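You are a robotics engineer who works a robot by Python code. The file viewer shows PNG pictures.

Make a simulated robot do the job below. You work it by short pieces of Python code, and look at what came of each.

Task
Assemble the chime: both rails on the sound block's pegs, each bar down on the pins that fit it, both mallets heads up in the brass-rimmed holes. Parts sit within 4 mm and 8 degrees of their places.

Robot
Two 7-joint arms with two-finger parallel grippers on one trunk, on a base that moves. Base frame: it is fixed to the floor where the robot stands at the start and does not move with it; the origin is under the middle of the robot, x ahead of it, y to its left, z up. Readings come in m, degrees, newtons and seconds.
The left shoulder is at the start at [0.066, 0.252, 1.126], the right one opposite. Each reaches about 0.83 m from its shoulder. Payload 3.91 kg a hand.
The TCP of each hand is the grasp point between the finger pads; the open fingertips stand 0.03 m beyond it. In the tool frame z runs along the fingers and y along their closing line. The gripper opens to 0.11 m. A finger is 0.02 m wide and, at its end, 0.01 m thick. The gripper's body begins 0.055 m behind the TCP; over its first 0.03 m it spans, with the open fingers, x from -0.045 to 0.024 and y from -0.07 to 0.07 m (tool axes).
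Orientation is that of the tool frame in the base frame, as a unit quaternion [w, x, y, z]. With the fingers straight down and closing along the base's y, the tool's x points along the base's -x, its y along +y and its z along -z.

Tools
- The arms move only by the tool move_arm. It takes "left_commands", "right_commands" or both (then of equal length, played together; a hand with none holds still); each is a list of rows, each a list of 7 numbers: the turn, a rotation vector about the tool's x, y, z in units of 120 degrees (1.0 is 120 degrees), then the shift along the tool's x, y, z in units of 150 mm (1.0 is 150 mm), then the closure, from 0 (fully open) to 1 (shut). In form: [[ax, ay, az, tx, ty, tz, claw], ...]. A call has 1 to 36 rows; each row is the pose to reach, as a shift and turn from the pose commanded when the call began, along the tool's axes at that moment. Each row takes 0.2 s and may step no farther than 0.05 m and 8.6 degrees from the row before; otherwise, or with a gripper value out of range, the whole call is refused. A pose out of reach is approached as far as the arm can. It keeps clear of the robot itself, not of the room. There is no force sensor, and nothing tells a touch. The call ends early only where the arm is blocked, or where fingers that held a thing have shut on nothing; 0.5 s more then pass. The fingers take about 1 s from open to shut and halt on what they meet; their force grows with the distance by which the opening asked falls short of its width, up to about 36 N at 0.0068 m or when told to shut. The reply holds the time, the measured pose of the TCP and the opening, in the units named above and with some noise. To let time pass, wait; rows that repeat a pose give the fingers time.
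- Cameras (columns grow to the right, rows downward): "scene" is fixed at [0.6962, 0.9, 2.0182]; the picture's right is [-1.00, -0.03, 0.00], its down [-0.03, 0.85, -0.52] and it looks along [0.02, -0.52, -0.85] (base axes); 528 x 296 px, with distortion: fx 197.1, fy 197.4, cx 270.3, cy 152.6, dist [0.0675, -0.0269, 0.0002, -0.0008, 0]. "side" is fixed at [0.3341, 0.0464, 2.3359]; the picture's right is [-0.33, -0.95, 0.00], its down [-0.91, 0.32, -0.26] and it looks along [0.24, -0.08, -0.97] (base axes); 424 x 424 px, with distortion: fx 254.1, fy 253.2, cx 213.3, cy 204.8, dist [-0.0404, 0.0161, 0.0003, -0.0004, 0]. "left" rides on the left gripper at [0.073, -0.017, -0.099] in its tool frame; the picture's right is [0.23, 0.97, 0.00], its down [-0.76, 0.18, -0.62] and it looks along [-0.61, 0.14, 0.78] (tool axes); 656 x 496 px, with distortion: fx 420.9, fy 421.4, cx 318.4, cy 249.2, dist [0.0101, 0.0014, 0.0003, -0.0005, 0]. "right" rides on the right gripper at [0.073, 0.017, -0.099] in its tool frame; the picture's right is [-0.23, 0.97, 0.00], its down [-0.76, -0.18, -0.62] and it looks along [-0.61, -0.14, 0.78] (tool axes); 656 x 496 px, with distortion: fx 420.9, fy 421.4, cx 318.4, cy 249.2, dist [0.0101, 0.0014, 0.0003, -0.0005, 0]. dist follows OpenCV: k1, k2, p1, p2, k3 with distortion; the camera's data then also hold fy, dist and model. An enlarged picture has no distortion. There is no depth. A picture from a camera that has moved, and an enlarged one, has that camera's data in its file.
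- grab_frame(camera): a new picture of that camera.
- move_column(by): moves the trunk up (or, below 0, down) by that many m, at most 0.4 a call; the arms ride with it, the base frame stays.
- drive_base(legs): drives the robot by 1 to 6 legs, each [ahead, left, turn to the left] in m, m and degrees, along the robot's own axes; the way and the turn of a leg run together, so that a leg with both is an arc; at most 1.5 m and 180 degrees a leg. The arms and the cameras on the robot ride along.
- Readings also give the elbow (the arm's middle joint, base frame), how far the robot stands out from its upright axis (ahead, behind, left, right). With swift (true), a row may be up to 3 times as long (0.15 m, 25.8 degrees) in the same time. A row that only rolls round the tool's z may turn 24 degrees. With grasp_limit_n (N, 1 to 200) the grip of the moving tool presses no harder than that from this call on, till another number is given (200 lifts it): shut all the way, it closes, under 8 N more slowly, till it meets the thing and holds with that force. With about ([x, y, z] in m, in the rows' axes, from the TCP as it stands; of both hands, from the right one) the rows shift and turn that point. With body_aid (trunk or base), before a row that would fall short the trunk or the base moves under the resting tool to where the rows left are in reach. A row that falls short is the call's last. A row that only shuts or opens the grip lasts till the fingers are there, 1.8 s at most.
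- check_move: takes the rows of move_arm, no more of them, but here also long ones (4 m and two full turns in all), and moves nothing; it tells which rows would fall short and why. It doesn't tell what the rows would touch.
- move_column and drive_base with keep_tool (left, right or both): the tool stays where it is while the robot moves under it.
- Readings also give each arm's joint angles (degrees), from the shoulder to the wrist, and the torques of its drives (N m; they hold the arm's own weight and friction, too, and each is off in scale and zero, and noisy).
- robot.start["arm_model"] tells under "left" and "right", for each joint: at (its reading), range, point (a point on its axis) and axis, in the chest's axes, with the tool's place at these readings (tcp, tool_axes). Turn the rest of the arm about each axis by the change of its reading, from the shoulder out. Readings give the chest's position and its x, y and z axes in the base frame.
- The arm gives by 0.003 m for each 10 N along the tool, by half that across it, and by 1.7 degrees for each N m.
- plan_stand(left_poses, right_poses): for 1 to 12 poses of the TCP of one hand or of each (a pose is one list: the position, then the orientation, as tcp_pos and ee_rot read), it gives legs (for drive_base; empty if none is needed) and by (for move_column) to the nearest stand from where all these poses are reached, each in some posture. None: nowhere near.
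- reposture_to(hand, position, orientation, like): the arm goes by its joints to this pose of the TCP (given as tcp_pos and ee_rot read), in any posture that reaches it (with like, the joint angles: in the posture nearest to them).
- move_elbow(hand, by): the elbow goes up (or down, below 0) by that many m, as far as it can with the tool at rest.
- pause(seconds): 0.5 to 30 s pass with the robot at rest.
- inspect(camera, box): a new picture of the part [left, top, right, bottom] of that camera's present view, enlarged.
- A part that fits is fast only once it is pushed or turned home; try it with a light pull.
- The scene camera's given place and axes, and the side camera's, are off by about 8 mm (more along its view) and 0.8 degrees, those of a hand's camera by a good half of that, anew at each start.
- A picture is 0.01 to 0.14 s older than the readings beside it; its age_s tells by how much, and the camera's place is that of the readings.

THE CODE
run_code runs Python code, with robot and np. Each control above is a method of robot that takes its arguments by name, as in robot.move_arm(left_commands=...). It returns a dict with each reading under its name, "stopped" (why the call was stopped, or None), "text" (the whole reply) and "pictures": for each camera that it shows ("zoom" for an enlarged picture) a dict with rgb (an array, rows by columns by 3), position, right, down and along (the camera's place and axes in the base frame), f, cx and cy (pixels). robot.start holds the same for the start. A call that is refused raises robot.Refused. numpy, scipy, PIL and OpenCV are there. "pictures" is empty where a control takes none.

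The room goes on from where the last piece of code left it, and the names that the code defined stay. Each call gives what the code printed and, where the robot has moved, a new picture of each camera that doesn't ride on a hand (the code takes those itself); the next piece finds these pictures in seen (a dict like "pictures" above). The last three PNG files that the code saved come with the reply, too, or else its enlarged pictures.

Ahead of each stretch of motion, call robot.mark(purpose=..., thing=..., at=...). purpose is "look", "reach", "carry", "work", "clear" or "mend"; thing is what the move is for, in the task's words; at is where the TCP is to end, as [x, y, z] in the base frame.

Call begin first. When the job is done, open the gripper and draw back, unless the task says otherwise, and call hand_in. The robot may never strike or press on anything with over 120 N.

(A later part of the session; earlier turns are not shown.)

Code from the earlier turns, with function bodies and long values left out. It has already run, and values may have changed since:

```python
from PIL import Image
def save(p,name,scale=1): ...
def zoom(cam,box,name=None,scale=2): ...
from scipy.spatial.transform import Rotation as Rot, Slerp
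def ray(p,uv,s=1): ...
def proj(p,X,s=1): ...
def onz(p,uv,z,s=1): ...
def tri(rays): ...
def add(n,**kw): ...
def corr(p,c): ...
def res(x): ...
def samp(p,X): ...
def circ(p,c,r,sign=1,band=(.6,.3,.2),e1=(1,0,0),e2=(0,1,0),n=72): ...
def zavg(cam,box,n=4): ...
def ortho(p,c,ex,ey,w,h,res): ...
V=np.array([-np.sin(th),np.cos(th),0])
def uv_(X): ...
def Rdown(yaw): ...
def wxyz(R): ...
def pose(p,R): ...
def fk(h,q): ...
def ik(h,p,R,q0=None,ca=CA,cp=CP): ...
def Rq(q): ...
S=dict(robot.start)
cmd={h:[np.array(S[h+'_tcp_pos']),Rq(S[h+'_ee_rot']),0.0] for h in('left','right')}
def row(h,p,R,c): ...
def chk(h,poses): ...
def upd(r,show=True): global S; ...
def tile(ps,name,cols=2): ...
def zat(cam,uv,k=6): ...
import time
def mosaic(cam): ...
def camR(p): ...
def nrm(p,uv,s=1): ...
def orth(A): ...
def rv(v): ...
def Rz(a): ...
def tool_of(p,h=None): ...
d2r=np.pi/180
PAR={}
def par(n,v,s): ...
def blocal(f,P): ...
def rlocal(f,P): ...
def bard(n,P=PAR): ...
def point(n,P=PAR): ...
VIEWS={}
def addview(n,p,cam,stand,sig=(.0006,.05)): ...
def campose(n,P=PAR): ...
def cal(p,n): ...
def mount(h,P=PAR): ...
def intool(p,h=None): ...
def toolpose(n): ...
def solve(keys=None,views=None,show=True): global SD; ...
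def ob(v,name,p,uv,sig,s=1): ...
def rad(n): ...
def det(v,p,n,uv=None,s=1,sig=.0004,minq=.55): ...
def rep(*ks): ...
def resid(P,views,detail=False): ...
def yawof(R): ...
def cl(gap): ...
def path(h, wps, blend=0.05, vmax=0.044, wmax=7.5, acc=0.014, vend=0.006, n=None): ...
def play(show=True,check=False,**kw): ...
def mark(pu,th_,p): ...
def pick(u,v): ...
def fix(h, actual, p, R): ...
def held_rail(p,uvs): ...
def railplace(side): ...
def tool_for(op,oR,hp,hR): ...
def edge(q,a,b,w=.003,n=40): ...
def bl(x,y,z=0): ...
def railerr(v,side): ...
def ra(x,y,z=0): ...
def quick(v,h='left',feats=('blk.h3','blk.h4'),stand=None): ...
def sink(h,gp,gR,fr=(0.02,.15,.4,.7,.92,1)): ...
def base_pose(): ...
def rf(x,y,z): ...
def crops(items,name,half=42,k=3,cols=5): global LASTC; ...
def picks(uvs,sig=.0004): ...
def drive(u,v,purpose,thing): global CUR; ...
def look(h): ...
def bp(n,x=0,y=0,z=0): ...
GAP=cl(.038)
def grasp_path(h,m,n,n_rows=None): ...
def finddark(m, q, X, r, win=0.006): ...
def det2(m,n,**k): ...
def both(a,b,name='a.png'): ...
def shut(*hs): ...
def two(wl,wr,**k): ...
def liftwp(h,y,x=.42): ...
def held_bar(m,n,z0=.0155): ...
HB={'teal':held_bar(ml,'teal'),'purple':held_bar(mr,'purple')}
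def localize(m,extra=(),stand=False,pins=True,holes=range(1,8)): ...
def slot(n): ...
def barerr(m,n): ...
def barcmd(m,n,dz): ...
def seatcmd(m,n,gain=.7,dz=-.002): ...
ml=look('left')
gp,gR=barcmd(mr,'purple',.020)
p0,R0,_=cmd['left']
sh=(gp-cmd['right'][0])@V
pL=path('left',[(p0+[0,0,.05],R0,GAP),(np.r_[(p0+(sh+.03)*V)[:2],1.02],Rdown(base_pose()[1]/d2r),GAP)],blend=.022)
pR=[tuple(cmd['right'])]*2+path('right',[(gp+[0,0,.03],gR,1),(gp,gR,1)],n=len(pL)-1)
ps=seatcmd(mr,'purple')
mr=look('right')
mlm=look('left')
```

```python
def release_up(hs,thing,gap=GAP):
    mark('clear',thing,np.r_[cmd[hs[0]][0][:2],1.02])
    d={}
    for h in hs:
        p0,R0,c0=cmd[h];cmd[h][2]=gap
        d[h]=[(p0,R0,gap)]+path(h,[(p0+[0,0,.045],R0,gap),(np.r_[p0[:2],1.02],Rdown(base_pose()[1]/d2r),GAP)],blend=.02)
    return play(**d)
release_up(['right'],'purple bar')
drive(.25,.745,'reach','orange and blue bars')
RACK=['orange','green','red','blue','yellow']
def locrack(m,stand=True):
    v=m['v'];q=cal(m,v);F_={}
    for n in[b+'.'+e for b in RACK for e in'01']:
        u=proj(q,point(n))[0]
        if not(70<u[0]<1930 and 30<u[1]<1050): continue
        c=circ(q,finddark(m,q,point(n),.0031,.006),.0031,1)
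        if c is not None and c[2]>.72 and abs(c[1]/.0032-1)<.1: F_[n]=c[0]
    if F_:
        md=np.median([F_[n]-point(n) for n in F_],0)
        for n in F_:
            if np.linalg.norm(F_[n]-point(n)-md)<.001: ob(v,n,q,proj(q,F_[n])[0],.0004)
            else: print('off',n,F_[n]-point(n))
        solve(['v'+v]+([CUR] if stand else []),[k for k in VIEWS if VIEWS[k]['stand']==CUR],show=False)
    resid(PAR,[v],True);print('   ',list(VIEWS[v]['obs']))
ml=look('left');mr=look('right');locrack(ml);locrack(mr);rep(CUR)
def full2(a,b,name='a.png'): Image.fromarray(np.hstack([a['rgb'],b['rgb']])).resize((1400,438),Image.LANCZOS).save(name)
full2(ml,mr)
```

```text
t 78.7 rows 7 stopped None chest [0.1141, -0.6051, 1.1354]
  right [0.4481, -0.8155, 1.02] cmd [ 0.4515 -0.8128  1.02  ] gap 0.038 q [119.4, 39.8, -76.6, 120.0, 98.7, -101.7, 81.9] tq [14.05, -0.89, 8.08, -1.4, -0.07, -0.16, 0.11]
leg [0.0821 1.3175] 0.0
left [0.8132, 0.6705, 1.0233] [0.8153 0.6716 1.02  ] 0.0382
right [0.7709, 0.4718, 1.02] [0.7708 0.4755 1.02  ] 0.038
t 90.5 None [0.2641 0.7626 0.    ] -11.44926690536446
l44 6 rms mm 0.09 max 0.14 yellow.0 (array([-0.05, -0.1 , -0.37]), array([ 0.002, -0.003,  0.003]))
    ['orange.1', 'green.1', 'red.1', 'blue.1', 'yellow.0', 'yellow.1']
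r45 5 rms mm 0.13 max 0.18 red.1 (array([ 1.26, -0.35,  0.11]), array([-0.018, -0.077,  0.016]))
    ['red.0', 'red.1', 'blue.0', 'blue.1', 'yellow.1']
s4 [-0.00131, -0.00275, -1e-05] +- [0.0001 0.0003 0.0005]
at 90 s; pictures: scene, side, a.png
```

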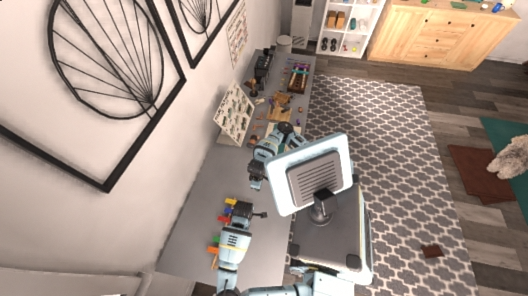

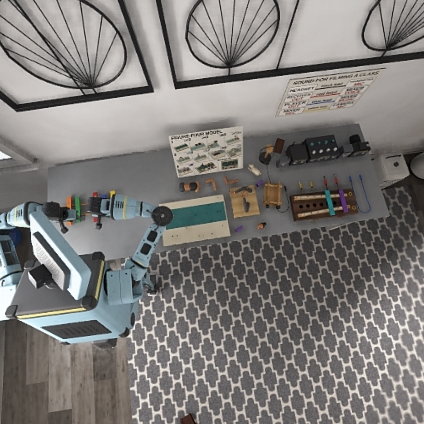

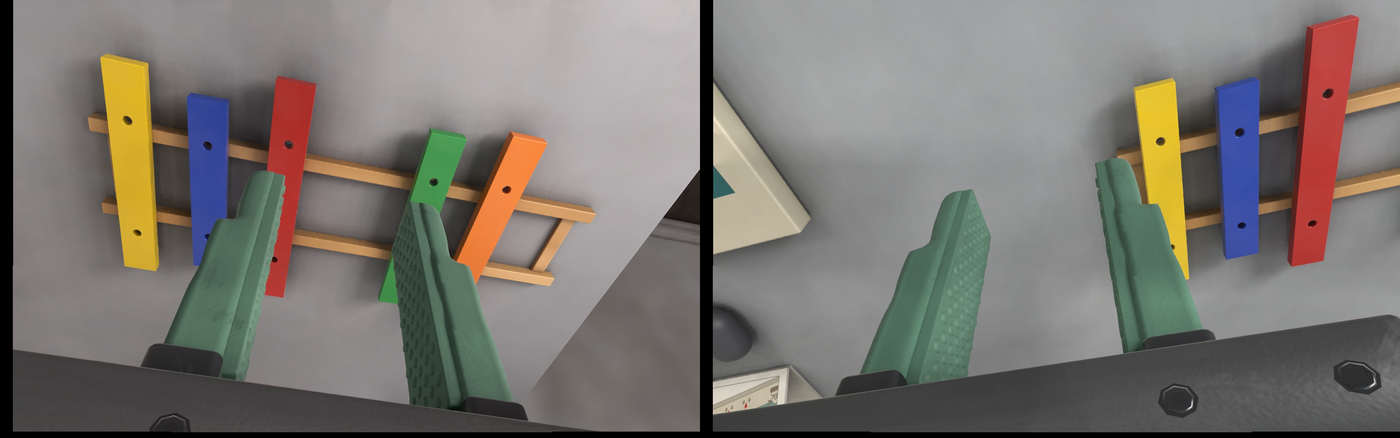

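```python
def fetch(nl,nr,yl,yr):
    N=max(len(grasp_path('left',ml,nl)),len(grasp_path('right',mr,nr)))+1
    pL=grasp_path('left',ml,nl,N);pR=grasp_path('right',mr,nr,N)
    mark('reach',nl+' and '+nr+' bars',pL[-1][0])
    play(left=pL+[(pL[-1][0],pL[-1][1],1.)],right=pR+[(pR[-1][0],pR[-1][1],1.)])
    assert all(.023<S[h+'_finger_gap']<.027 for h in cmd)
    RACK.remove(nl);RACK.remove(nr)
    mark('carry',nl+' and '+nr+' bars',slot(nl)[0]+[0,0,.016])
    play(**two(liftwp('left',yl),liftwp('right',yr),blend=.035))
    a=look('left');b=look('right');both(a,b);HB[nl]=held_bar(a,nl);HB[nr]=held_bar(b,nr)
    assert abs(HB[nl][0][2]-.0155)<.004 and abs(HB[nr][0][2]-.0155)<.004
fetch('orange','blue',.04,-.128)
drive(.17,-.555,'carry','orange and blue bars')
ml=look('left');mr=look('right');full2(ml,mr,'b.png');localize(ml,stand=True);localize(mr,stand=True);rep(CUR)
HB['orange']=held_bar(ml,'orange');HB['blue']=held_bar(mr,'blue')
```

```text
t 93.5 rows 12 stopped None chest [0.442, 0.6922, 1.1363]
  left [0.9483, 0.7836, 0.8374] cmd [0.9513 0.7851 0.8344] gap 0.0252 q [104.8, 38.0, -89.1, 95.2, 79.3, -83.9, 59.1] tq [23.69, 4.35, 5.8, 2.0, 0.1, 0.33, -0.4]
  right [0.9089, 0.5661, 0.8358] cmd [0.9105 0.5699 0.8358] gap 0.0251 q [104.8, 13.8, -89.2, 81.0, 77.9, -85.8, 65.5] tq [18.34, -0.9, 8.52, 0.98, -0.1, -0.08, 0.16]
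t 95.9 rows 10 stopped None chest [0.4418, 0.692, 1.1366]
  left [0.8131, 0.6576, 1.0209] cmd [0.8146 0.6595 1.02  ] gap 0.0252 q [122.4, 20.7, -80.4, 109.7, 97.9, -99.2, 87.6] tq [21.9, 3.97, 6.24, -0.1, 0.05, 0.28, -0.41]
  right [0.781, 0.4917, 1.0196] cmd [0.7812 0.4949 1.02  ] gap 0.0251 q [119.2, 35.6, -76.9, 117.2, 98.1, -101.9, 85.3] tq [15.03, -1.16, 8.66, -1.42, -0.1, -0.18, 0.11]
orange in hand [-0.0005  0.0001  0.0169] yaw -0.05 r 0.00315 0.00321 q 0.8888888888888888 0.8472222222222222
blue in hand [-0.0009 -0.0004  0.0159] yaw 0.11 r 0.00315 0.00323 q 0.9166666666666666 0.9444444444444444
leg [-0.0797 -1.3185] 1.2492669053644603
left [0.4693, -0.6376, 1.0228] [ 0.4685 -0.6401  1.02  ] 0.0252
right [0.439, -0.803, 1.0188] [ 0.4351 -0.8047  1.02  ] 0.0251
t 107.9 None [ 0.1536 -0.5778  0.    ] -11.44926690536446
l48 10 rms mm 0.10 max 0.19 rN.p4 (array([-0.01,  0.02, -0.65]), array([ 0.024, -0.033, -0.   ]))
    ['blk.h1', 'blk.h4', 'blk.h6', 'rF.p1', 'rF.p4', 'rF.p5', 'rF.p6', 'rN.p1', 'rN.p3', 'rN.p4']
r49 10 rms mm 0.15 max 0.37 rN.p6 (array([ 1.18, -0.59,  0.02]), array([-0.115, -0.072, -0.007]))
    ['blk.h3', 'blk.h4', 'blk.h6', 'blk.bF', 'blk.bN', 'rF.p3', 'rF.p4', 'rF.p5', 'rF.p6', 'rN.p6']
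s5 [-0.00018, 0.00057, 0.00027] +- [0.0001 0.0002 0.0004]
orange in hand [-0.0006  0.0002  0.017 ] yaw -0.10 r 0.00313 0.00326 q 0.8888888888888888 0.7361111111111112
blue in hand [-0.0009 -0.0003  0.0159] yaw 0.05 r 0.00314 0.0032 q 0.7916666666666666 0.9027777777777778
at 108 s; pictures: scene, side, a.png, b.png
```

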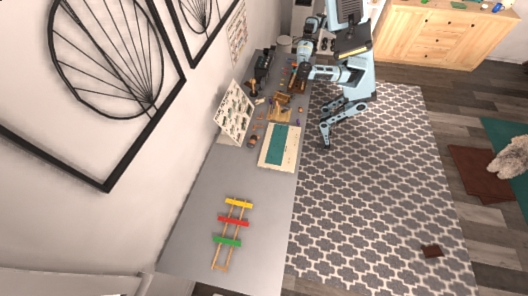

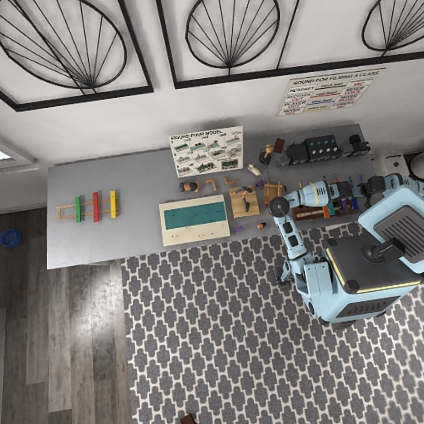

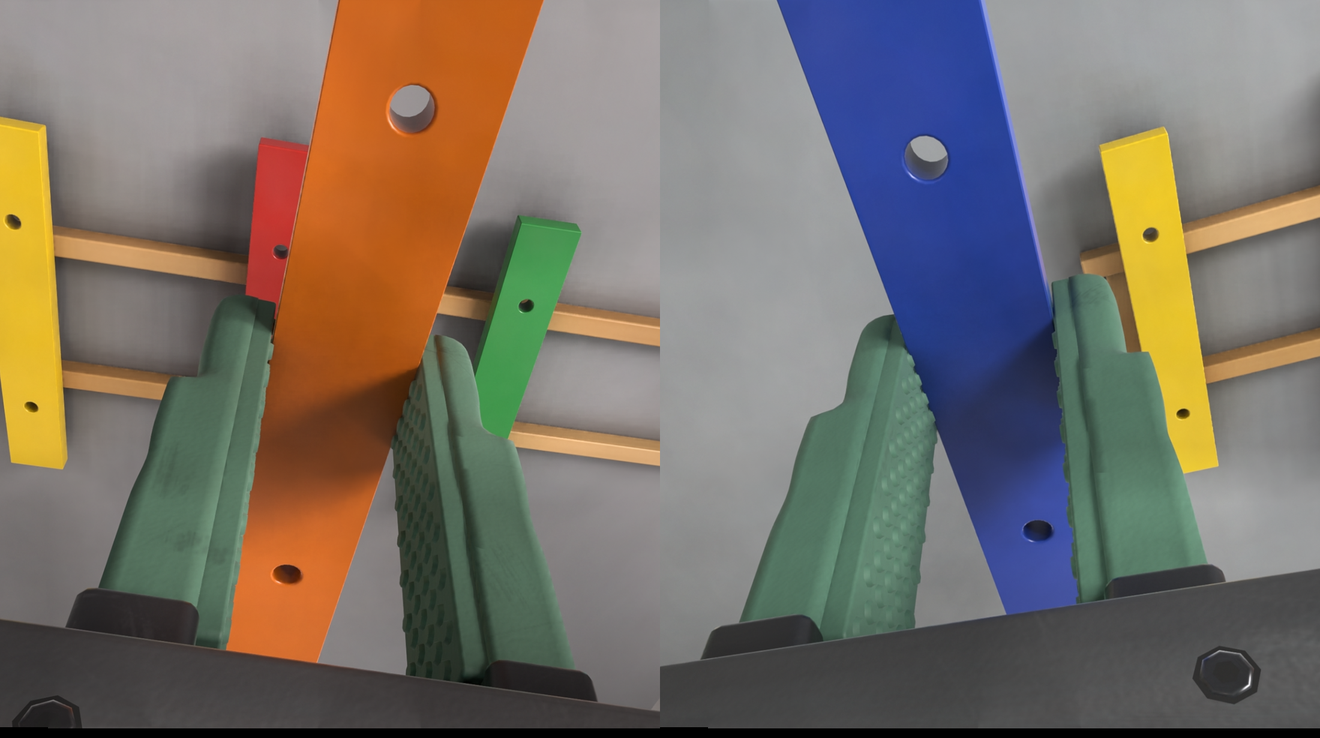

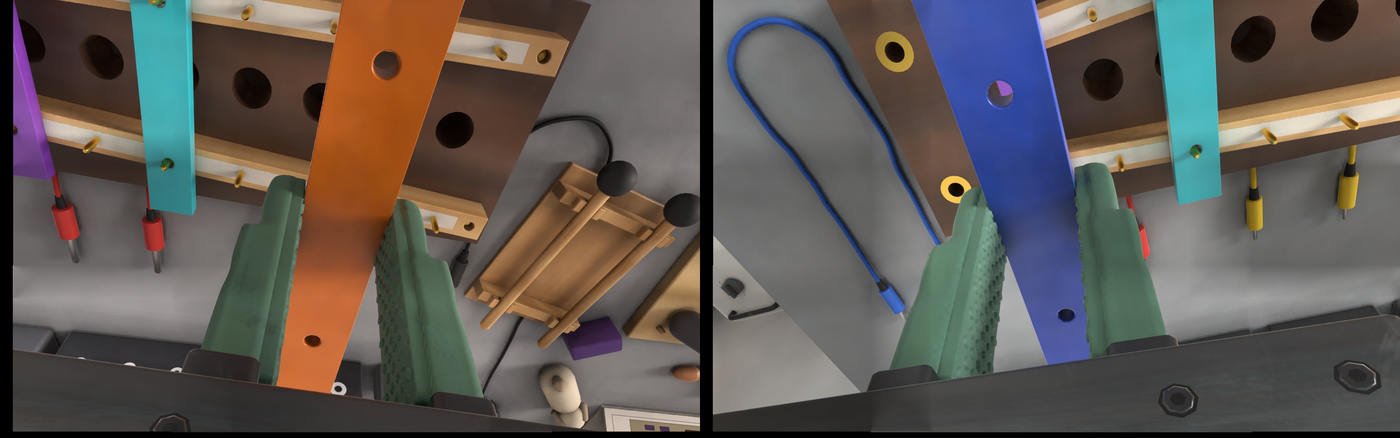

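```python
mlm2=ml
gl,Rl=barcmd(ml,'orange',.0205);gr,Rr=barcmd(mr,'blue',.0205)
mark('carry','orange and blue bars',gl-[0,0,.02])
r=play(**two([(gl+[0,0,.04],Rl,1),(gl,Rl,1)],[(gr+[0,0,.04],Rr,1),(gr,Rr,1)]))
ml=look('left');mr=look('right');full2(ml,mr)
for m,n in((ml,'orange'),(mr,'blue')): localize(m);HB[n]=held_bar(m,n);barerr(m,n)
```

```text
t 109.6 rows 6 stopped None chest [0.0986, -0.6029, 1.1372]
  left [0.4934, -0.6105, 0.9141] cmd [ 0.4926 -0.6137  0.9121] gap 0.0252 q [112.5, 26.5, -88.3, 111.1, 85.4, -91.1, 83.9] tq [22.44, 3.42, 5.64, 1.29, -0.04, 0.33, -0.42]
  right [0.4583, -0.7767, 0.9125] cmd [ 0.4538 -0.7762  0.9129] gap 0.0251 q [109.5, 31.0, -85.2, 113.8, 84.0, -93.4, 82.8] tq [15.13, 0.09, 8.73, 0.28, -0.07, -0.06, 0.09]
l50 7 rms mm 0.05 max 0.09 rN.p3 (array([ 0.56, -0.34,  0.39]), array([ 0.016, -0.032, -0.015]))
    ['blk.h1', 'blk.h3', 'blk.h4', 'rF.p3', 'rF.p4', 'rN.p1', 'rN.p3']
orange in hand [-0.0005  0.0002  0.0168] yaw -0.05 r 0.00314 0.0032 q 0.8055555555555556 0.6527777777777778
orange hole bottom - pin tip mm: far [ 0.08 -0.24  5.16] near [ 0.62 -0.21  4.69]
r51 6 rms mm 0.17 max 0.27 blk.bF (array([-0.69, -1.12, -0.46]), array([-0.01 , -0.116,  0.018]))
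    ['blk.h4', 'blk.bF', 'rF.p4', 'rF.p5', 'rN.p5', 'rN.p7']
blue in hand [-0.0009 -0.0004  0.0159] yaw 0.10 r 0.00314 0.00321 q 0.8472222222222222 0.7916666666666666
blue hole bottom - pin tip mm: far [ 0.66 -1.56  4.63] near [ 0.97 -1.65  4.7 ]
at 110 s; pictures: scene, side, a.png
```

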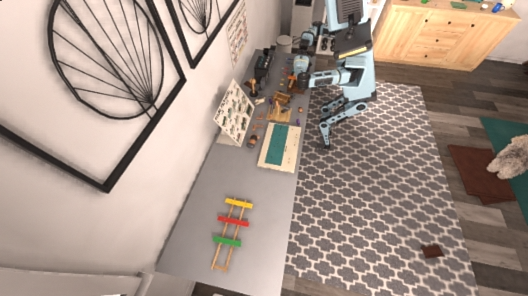

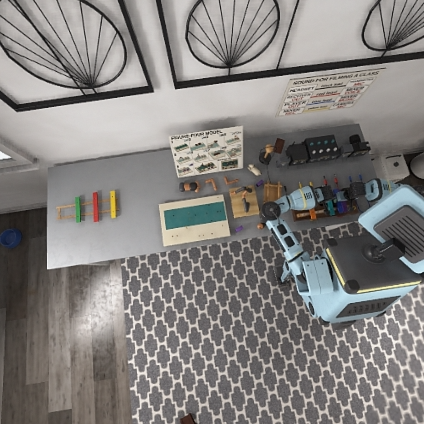

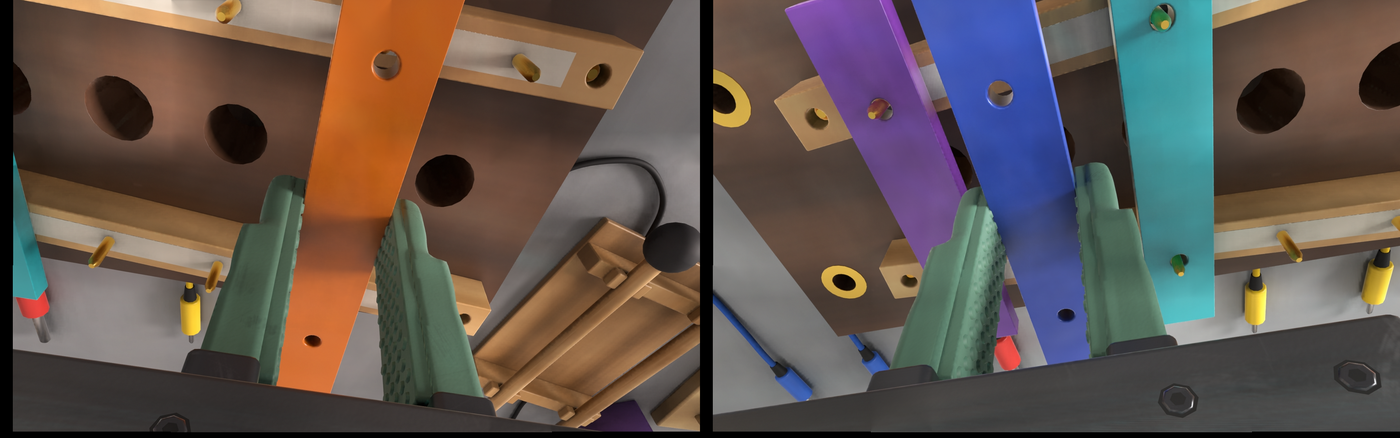

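```python
mlm3=ml
pL=seatcmd(ml,'orange');pR=seatcmd(mr,'blue',gain=.8);mark('work','orange and blue bars onto their pins',pL[-1][0])
r=play(left=pL,right=pR)
ml=look('left');mr=look('right');both(ml,mr)
for m,n in((ml,'orange'),(mr,'blue')): localize(m);barerr(m,n)
```

```text
t 111.1 rows 6 stopped None chest [0.0985, -0.6028, 1.1372]
  left [0.4933, -0.6096, 0.8926] cmd [ 0.4925 -0.6134  0.889 ] gap 0.0252 q [110.3, 26.5, -89.5, 110.5, 83.0, -89.6, 83.5] tq [20.79, 3.36, 4.85, 1.09, 0.02, 0.33, -0.47]
  right [0.4568, -0.7729, 0.8916] cmd [ 0.4534 -0.7748  0.89  ] gap 0.0251 q [107.3, 30.6, -86.5, 113.5, 81.2, -91.9, 82.9] tq [13.21, -0.22, 7.14, 0.79, 0.28, -0.2, 0.1]
l52 9 rms mm 0.05 max 0.09 rN.p3 (array([-0.95, -1.  ,  0.12]), array([ 0.039, -0.013, -0.044]))
    ['blk.h1', 'blk.h3', 'blk.h4', 'rF.p2', 'rF.p3', 'rF.p4', 'rN.p1', 'rN.p2', 'rN.p3']
orange hole bottom - pin tip mm: far [  0.01  -0.15 -16.54] near [  0.55  -0.19 -16.62]
r53 8 rms mm 0.12 max 0.18 blk.bF (array([ 0.09, -2.21,  0.2 ]), array([ 0.029, -0.166, -0.134]))
    ['blk.h4', 'blk.bF', 'rF.p4', 'rF.p5', 'rF.p6', 'rN.p5', 'rN.p6', 'rN.p7']
blue hole bottom - pin tip mm: far [ -1.04   1.13 -16.45] near [ -0.73   1.01 -16.64]
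at 111 s; pictures: scene, side, a.png
```

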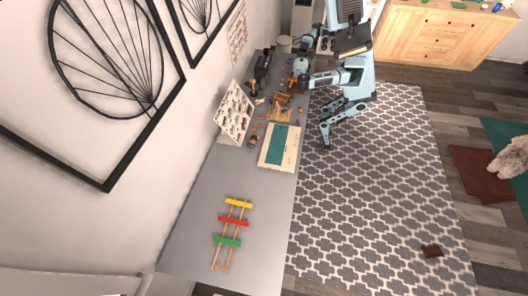

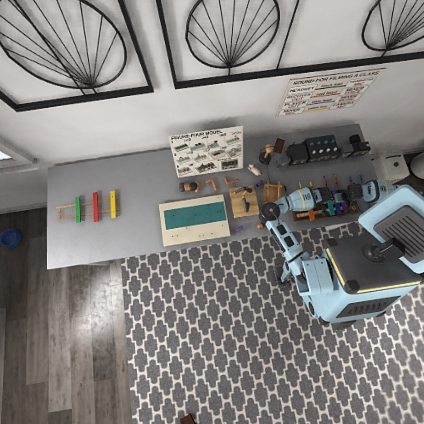

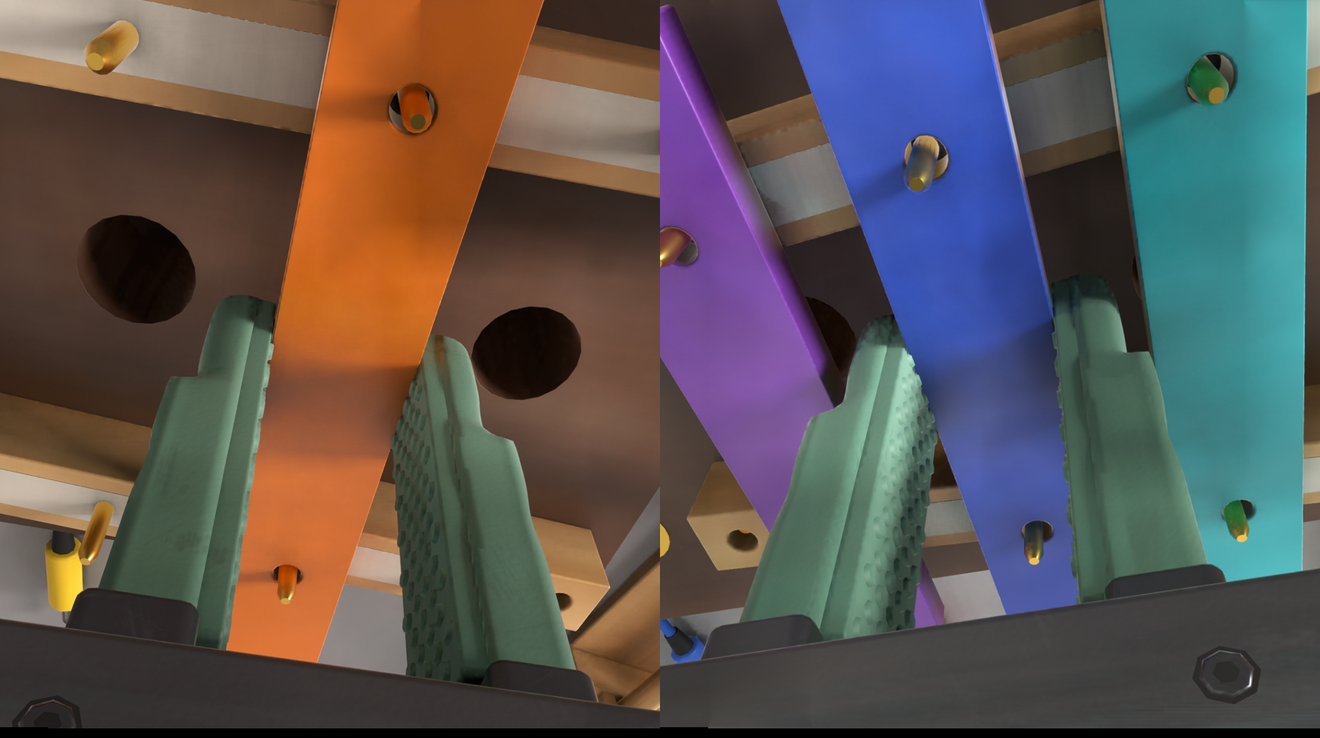

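```python
release_up(['left','right'],'orange and blue bars',cl(.032))
a=look('left');b=look('right');full2(a,b,'a.png');localize(a);localize(b);mlm4=a
drive(.25,.69,'reach','green and yellow bars')
ml=look('left');mr=look('right');locrack(ml);locrack(mr);rep(CUR);full2(ml,mr,'b.png')
zs_=zoom('side',[288,163,360,235],'c.png')
```

```text
t 113.3 rows 7 stopped None chest [0.0988, -0.6026, 1.1369]
  left [0.4941, -0.6105, 1.0223] cmd [ 0.4925 -0.6134  1.02  ] gap 0.0362 q [121.9, 25.7, -80.2, 109.0, 97.6, -99.6, 83.8] tq [23.11, 3.52, 5.74, 0.38, 0.05, 0.17, -0.45]
  right [0.4571, -0.773, 1.0194] cmd [ 0.4534 -0.7748  1.02  ] gap 0.0373 q [120.6, 29.6, -79.1, 112.0, 97.5, -100.5, 83.7] tq [15.11, 0.15, 8.15, -1.05, -0.11, -0.06, 0.06]
l54 9 rms mm 0.06 max 0.11 rF.p5 (array([-0.25, -0.68,  0.03]), array([-0.002, -0.009, -0.019]))
    ['blk.h1', 'blk.h3', 'blk.h4', 'rF.p1', 'rF.p2', 'rF.p3', 'rF.p4', 'rF.p5', 'rN.p1']
r55 12 rms mm 0.17 max 0.42 rN.p7 (array([-1.13, -1.72,  1.27]), array([-0.019, -0.056, -0.034]))
    ['blk.h3', 'blk.h4', 'blk.bF', 'blk.bN', 'rF.p2', 'rF.p3', 'rF.p4', 'rF.p5', 'rF.p6', 'rF.p7', 'rN.p6', 'rN.p7']
leg [0.0827 1.2689] 1.2492669053644603
left [0.8181, 0.6118, 1.0226] [0.8201 0.6084 1.02  ] 0.0362
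right [0.7834, 0.4487, 1.0184] [0.7825 0.4467 1.02  ] 0.0373
t 124.4 None [0.2601 0.6785 0.    ] -10.917771129556403
l56 5 rms mm 0.16 max 0.24 red.0 (array([-0.07, -0.08, -0.2 ]), array([-0.007, -0.029,  0.003]))
    ['green.1', 'red.0', 'red.1', 'yellow.0', 'yellow.1']
r57 4 rms mm 0.08 max 0.12 red.0 (array([ 1.35, -0.89,  1.01]), array([-0.024, -0.096, -0.015]))
    ['red.0', 'red.1', 'yellow.0', 'yellow.1']
s6 [-0.00174, -0.00214, 5e-05] +- [0.0001 0.0003 0.0006]
at 124 s; pictures: scene, side, a.png, b.png, c.png
```

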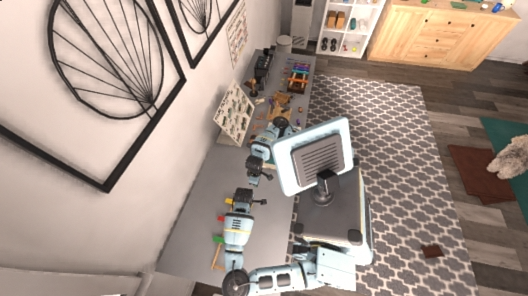

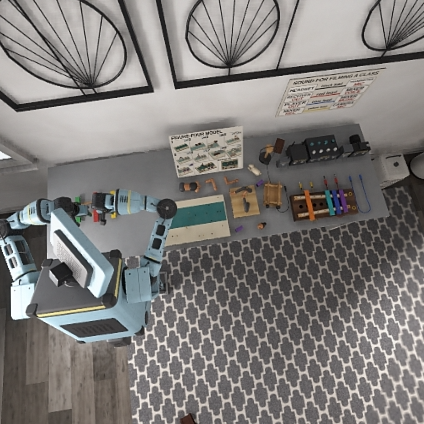

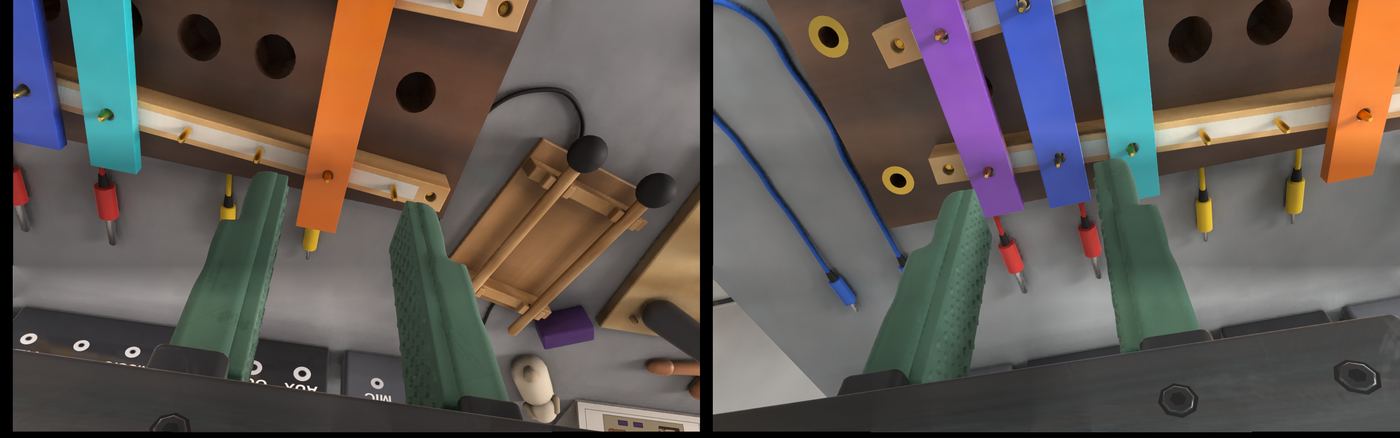

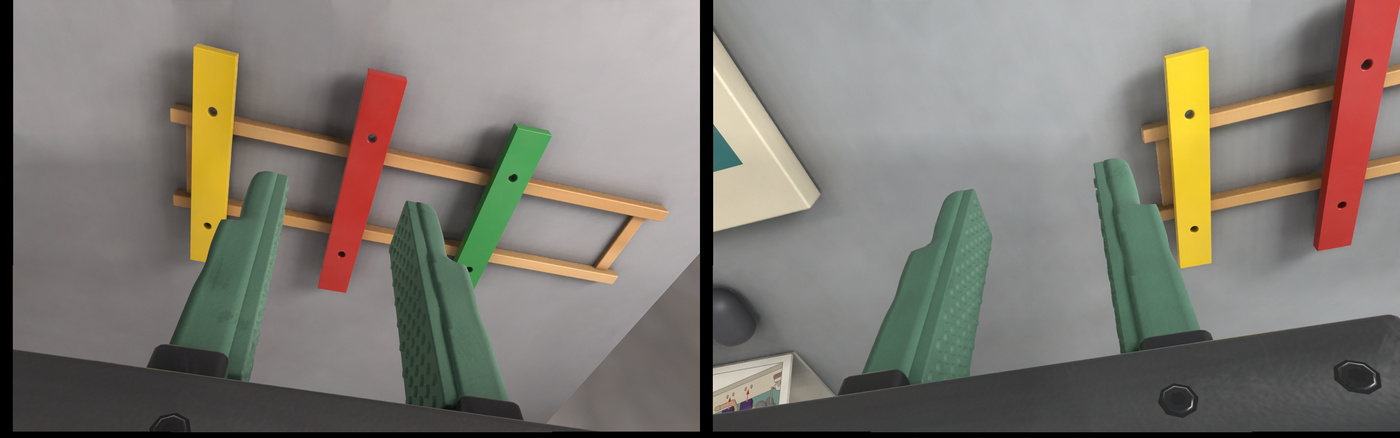

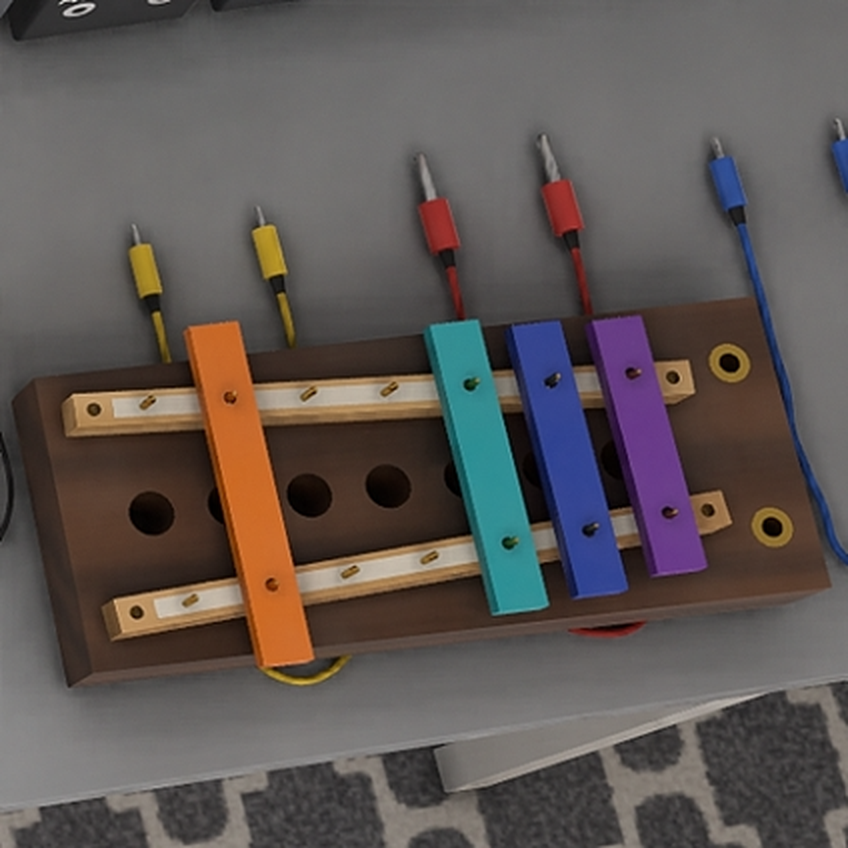

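```python
t0=time.time();solve(show=False);print(time.time()-t0);rep('left','right','tipz','zs','blk','rF','rN')
fetch('green','yellow',-.045,-.22)
drive(.17,-.55,'carry','green and yellow bars')
ml=look('left');mr=look('right');full2(ml,mr,'b.png');localize(ml,stand=True);localize(mr,stand=True);rep(CUR)
HB['green']=held_bar(ml,'green');HB['yellow']=held_bar(mr,'yellow')
```

```text
6.709714651107788
left [0.00303, -0.00353, 0.0001, -0.00372, -0.00051, -7e-05] +- [0.0002 0.0003 0.0003 0.0007 0.0006 0.0006]
right [0.00305, -0.0007, 0.00037, -0.01051, -5e-05, -0.00017] +- [0.0002 0.0003 0.0003 0.0008 0.0008 0.0007]
tipz [0.02683] +- [0.0004]
zs [0.82125, 0.8202] +- [0.0003 0.0005]
blk [0.47552, -0.693, 0.84737, -0.21533] +- [0.0002 0.0002 0.0003 0.0007]
rF [0.51979, -0.70226, 0.86709, -0.27614] +- [0.0002 0.0002 0.0002 0.0007]
rN [0.4314, -0.68353, 0.86715, -0.15501] +- [0.0002 0.0002 0.0002 0.0007]
t 127.4 rows 12 stopped None chest [0.4235, 0.6152, 1.1379]
  left [0.9395, 0.7288, 0.8376] cmd [0.9404 0.7266 0.8336] gap 0.025 q [105.1, 39.9, -89.6, 94.1, 79.7, -83.1, 56.4] tq [23.45, 4.37, 5.76, 1.96, 0.09, 0.34, -0.42]
  right [0.8999, 0.5119, 0.8355] cmd [0.9006 0.5105 0.8375] gap 0.0252 q [105.7, 10.3, -90.5, 77.2, 79.3, -84.9, 67.7] tq [17.82, -0.96, 8.57, 0.88, -0.14, -0.04, 0.16]
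t 130.2 rows 12 stopped None chest [0.4231, 0.6148, 1.137]
  left [0.7789, 0.5023, 1.0208] cmd [0.78   0.4979 1.02  ] gap 0.0249 q [122.0, 6.3, -80.6, 97.4, 95.3, -99.3, 89.8] tq [23.11, 4.8, 6.4, 0.85, 0.04, 0.34, -0.4]
  right [0.7467, 0.3271, 1.0189] cmd [0.7469 0.3261 1.02  ] gap 0.0252 q [119.5, 51.5, -77.2, 121.4, 99.1, -101.7, 73.3] tq [13.82, -0.02, 8.53, -1.22, -0.04, -0.21, 0.04]
green in hand [0.0005 0.0002 0.0166] yaw 0.15 r 0.00315 0.00321 q 0.875 0.8333333333333334
yellow in hand [-0.001  -0.0004  0.0162] yaw -0.06 r 0.00315 0.00321 q 0.9166666666666666 0.9583333333333334
leg [-0.0824 -1.2289] 0.7121451502592684
left [0.4645, -0.7002, 1.0221] [ 0.4627 -0.704   1.02  ] 0.0249
right [0.4298, -0.8726, 1.0193] [ 0.4293 -0.8757  1.02  ] 0.0252
t 141.2 None [ 0.1607 -0.56    0.    ] -11.005415616511122
l60 11 rms mm 0.13 max 0.33 blk.h3 (array([-0.03, -0.01, -0.92]), array([-0.037, -0.001, -0.004]))
    ['blk.h1', 'blk.h3', 'blk.bF', 'rF.p2', 'rF.p5', 'rF.p6', 'rF.p7', 'rN.p1', 'rN.p2', 'rN.p3', 'rN.p5']
r61 3 rms mm 0.02 max 0.03 rF.p7 (array([0.12, 0.41, 0.01]), array([ 0.01 , -0.003,  0.005]))
    ['rF.p5', 'rF.p6', 'rF.p7']
s7 [-0.00063, -0.00018, -0.00126] +- [0.0001 0.0002 0.0003]
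green in hand [0.0004 0.0003 0.0167] yaw 0.13 r 0.00315 0.00329 q 0.7777777777777778 0.9166666666666666
yellow in hand [-0.001  -0.0004  0.0162] yaw -0.06 r 0.00315 0.00316 q 0.875 0.9583333333333334
at 141 s; pictures: scene, side, a.png, b.png
```

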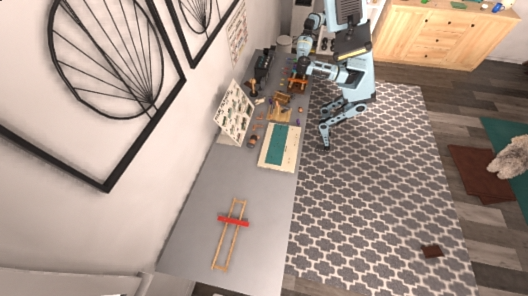

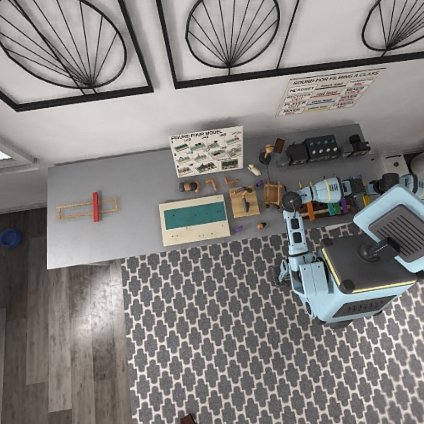

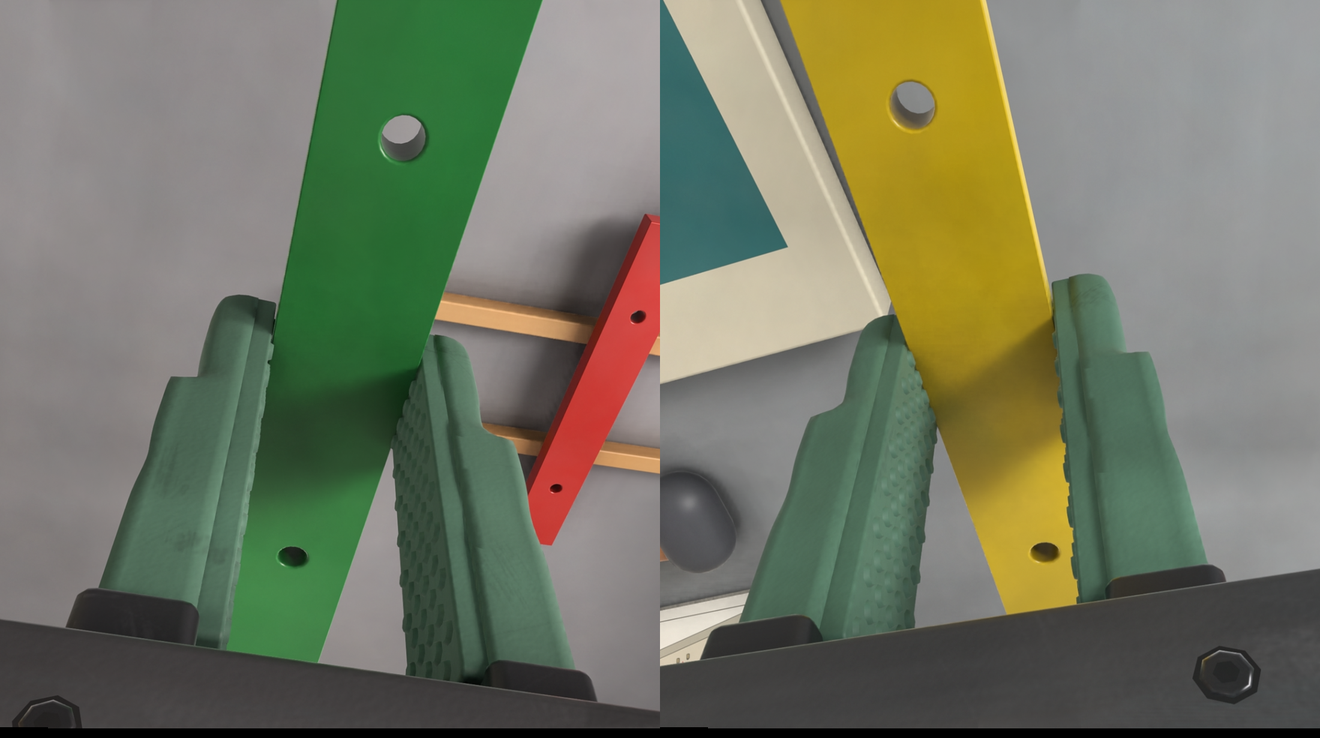

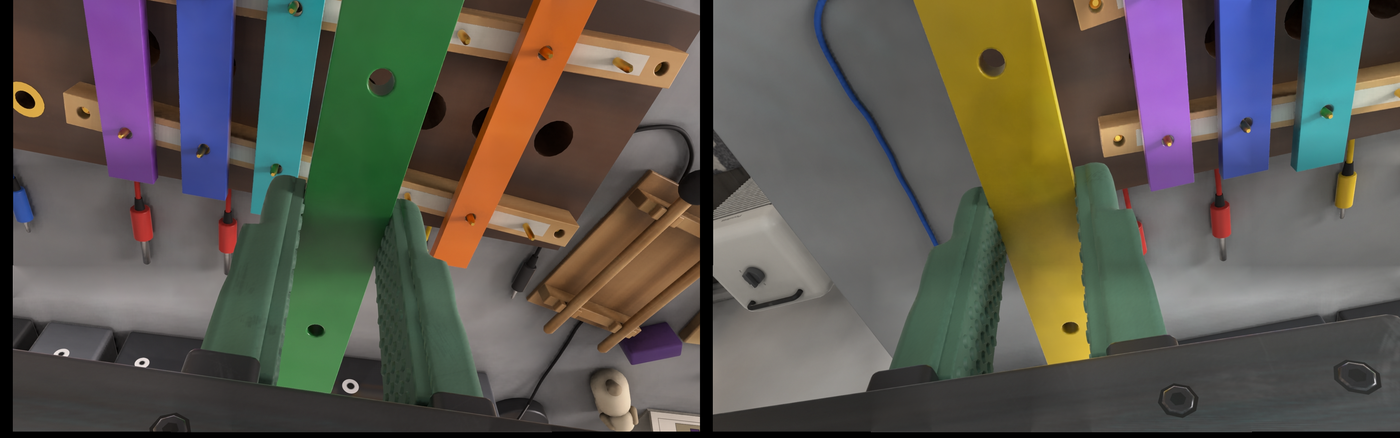

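```python
gp,gR=barcmd(ml,'green',.0205)
mark('carry','green bar',gp-[0,0,.02])
r=play(**two([(gp+[0,0,.04],gR,1),(gp,gR,1)],[(cmd['right'][0]-[0,0,.05],cmd['right'][1],1)]))
ml=look('left');localize(ml,holes=(1,3));HB['green']=held_bar(ml,'green');E=barerr(ml,'green');save(ml,'a.png',.5)
```

```text
t 142.9 rows 6 stopped None chest [0.1086, -0.586, 1.1371]
  left [0.4757, -0.6919, 0.9143] cmd [ 0.475  -0.6965  0.9123] gap 0.0249 q [112.6, 8.8, -88.8, 98.7, 85.4, -91.1, 88.5] tq [23.23, 3.12, 6.09, 1.75, 0.06, 0.24, -0.39]
  right [0.4295, -0.8742, 0.9694] cmd [ 0.4293 -0.8757  0.97  ] gap 0.0252 q [113.8, 52.6, -79.8, 123.2, 92.6, -97.5, 72.8] tq [13.51, 0.39, 8.63, -0.69, -0.11, -0.12, 0.16]
l62 11 rms mm 0.08 max 0.16 rF.p6 (array([-0.11,  0.96,  0.22]), array([ 0.03 , -0.1  ,  0.065]))
    ['blk.h1', 'blk.h3', 'rF.p1', 'rF.p2', 'rF.p5', 'rF.p6', 'rN.p2', 'rN.p3', 'rN.p4', 'rN.p5', 'rN.p6']
green in hand [0.0005 0.0003 0.0166] yaw 0.11 r 0.00314 0.00321 q 0.8055555555555556 0.8055555555555556
green hole bottom - pin tip mm: far [-1.6   0.43  4.77] near [-1.11  0.85  4.79]
at 143 s; pictures: scene, side, a.png
```

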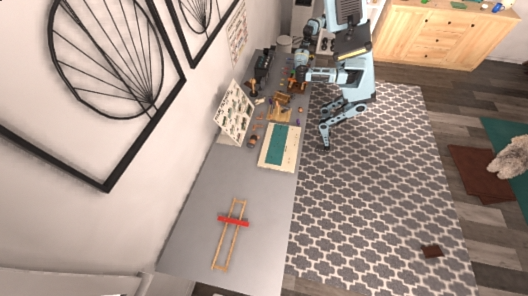

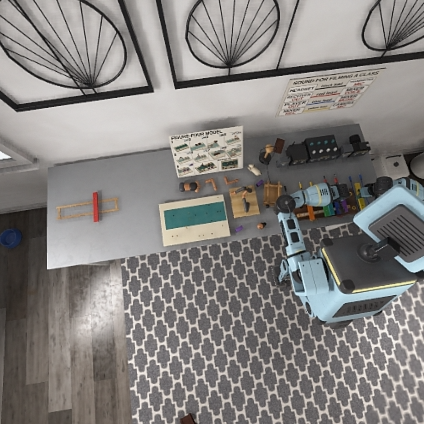

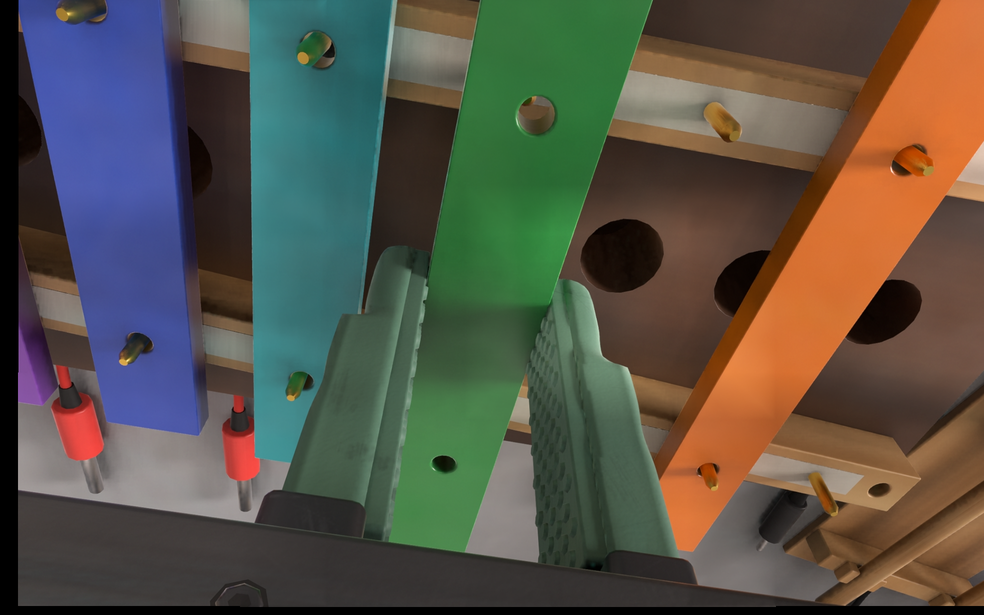

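```python
ps=seatcmd(ml,'green');mark('work','green bar onto its pins',ps[-1][0])
r=play(left=ps)
ml=look('left');localize(ml,holes=(3,));E=barerr(ml,'green');save(ml,'a.png',.5)
```

```text
t 144.3 rows 6 stopped None chest [0.1082, -0.585, 1.1381]
  left [0.4765, -0.6935, 0.8937] cmd [ 0.4758 -0.6971  0.8893] gap 0.0249 q [110.6, 8.5, -90.2, 97.4, 83.0, -89.6, 87.7] tq [22.12, 3.17, 5.31, 1.62, -0.02, 0.41, -0.38]
l63 7 rms mm 0.24 max 0.31 rN.p4 (array([-1.  ,  1.02, -0.03]), array([-0.054, -0.108,  0.078]))
    ['blk.h3', 'rF.p2', 'rF.p4', 'rF.p5', 'rF.p6', 'rN.p4', 'rN.p5']
green hole bottom - pin tip mm: far [  1.11  -1.18 -16.3 ] near [  1.61  -0.79 -16.56]
at 144 s; pictures: scene, side, a.png
```

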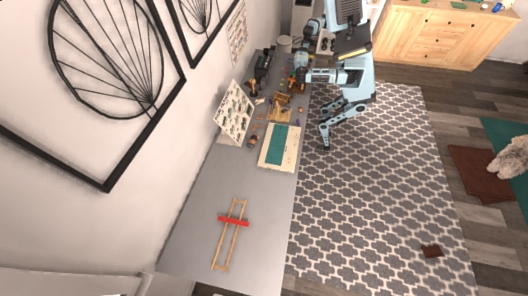

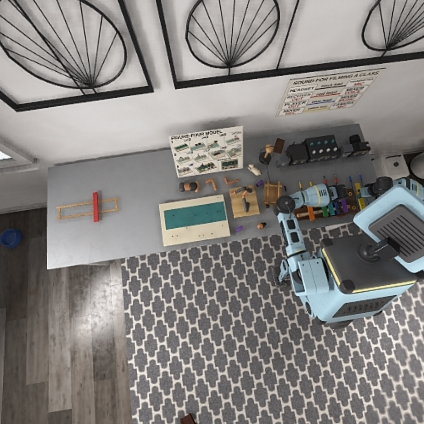

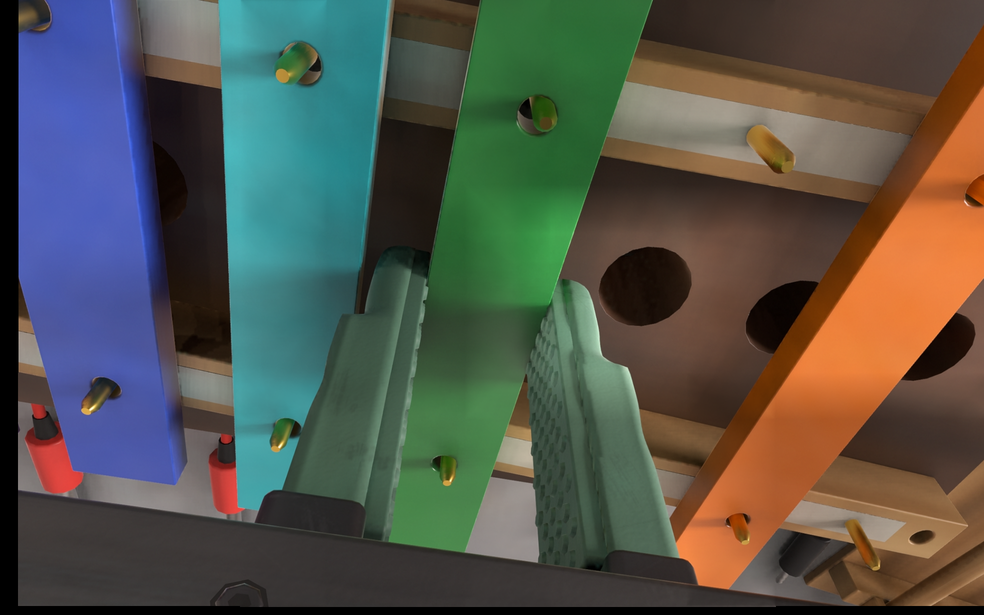

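```python
mr=look('right');localize(mr,holes=());HB['yellow']=held_bar(mr,'yellow')
gp,gR=barcmd(mr,'yellow',.0205)
p0,R0,_=cmd['left'];sh=(gp-cmd['right'][0])@V;g=cl(.031)
mark('clear','green bar',p0+[0,0,.05])
r=play(left=[(p0,R0,g)])
pL=path('left',[(p0+[0,0,.055],R0,g),(np.r_[(p0+(sh+.02)*V)[:2],1.02],Rdown(base_pose()[1]/d2r),GAP)],blend=.025)
pR=[tuple(cmd['right'])]*3+path('right',[(gp+[0,0,.04],gR,1),(gp,gR,1)],n=len(pL)-1)
print([round(float((a[0]-b[0])@V),3) for a,b in zip(pL+pL[-1:]*3,pR)])
mark('carry','yellow bar',gp-[0,0,.02])
r=play(left=pL,right=pR)
mr=look('right');localize(mr,holes=(1,));HB['yellow']=held_bar(mr,'yellow');barerr(mr,'yellow');save(mr,'a.png',.5)
mlm5=look('left');localize(mlm5,holes=(1,));save(mlm5,'b.png',2/3)
```

```text
r64 1 rms mm 0.01 max 0.01 rF.p5 (array([-0.17, -0.04, -0.16]), array([-0.003,  0.007,  0.001]))
    ['rF.p5']
yellow in hand [-0.001  -0.0004  0.0162] yaw -0.07 r 0.00317 0.00317 q 0.8472222222222222 0.9722222222222222
t 144.9 rows 1 stopped None chest [0.1087, -0.5852, 1.138]
  left [0.4778, -0.6944, 0.8911] cmd [ 0.4758 -0.6971  0.8893] gap 0.0313 q [110.5, 8.5, -90.4, 97.4, 82.7, -89.5, 88.3] tq [22.2, 1.9, 5.79, 1.6, 0.1, 0.25, -0.46]
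[0.184, 0.184, 0.198, 0.224, 0.24, 0.245, 0.244, 0.237, 0.223, 0.207, 0.205, 0.204, 0.204]
t 147.8 rows 13 stopped None chest [0.1064, -0.5859, 1.1397]
  left [0.5185, -0.4493, 1.0223] cmd [ 0.5198 -0.4526  1.02  ] gap 0.0372 q [119.3, 50.0, -76.9, 120.5, 98.2, -101.7, 71.5] tq [19.43, 2.28, 5.08, 0.05, 0.03, 0.21, -0.36]
  right [0.4865, -0.6523, 0.9131] cmd [ 0.4859 -0.6538  0.9142] gap 0.0252 q [110.5, 13.3, -86.8, 102.2, 83.6, -92.9, 89.4] tq [15.94, -0.61, 9.11, 0.36, -0.23, -0.05, 0.12]
r65 3 rms mm 0.05 max 0.07 rF.p2 (array([ 1.17, -0.16, -0.96]), array([-0.022, -0.01 ,  0.011]))
    ['blk.h1', 'rF.p1', 'rF.p2']
yellow in hand [-0.001  -0.0003  0.0162] yaw -0.06 r 0.00313 0.00315 q 0.7777777777777778 0.7916666666666666
yellow hole bottom - pin tip mm: far [ 0.95 -0.07  5.72] near [ 1.55 -0.13  5.56]
l66 3 rms mm 0.07 max 0.07 rF.p2 (array([ 0.45, -0.65,  0.13]), array([-0.024, -0.009,  0.009]))
    ['blk.h1', 'rF.p1', 'rF.p2']
at 148 s; pictures: scene, side, a.png, b.png
```

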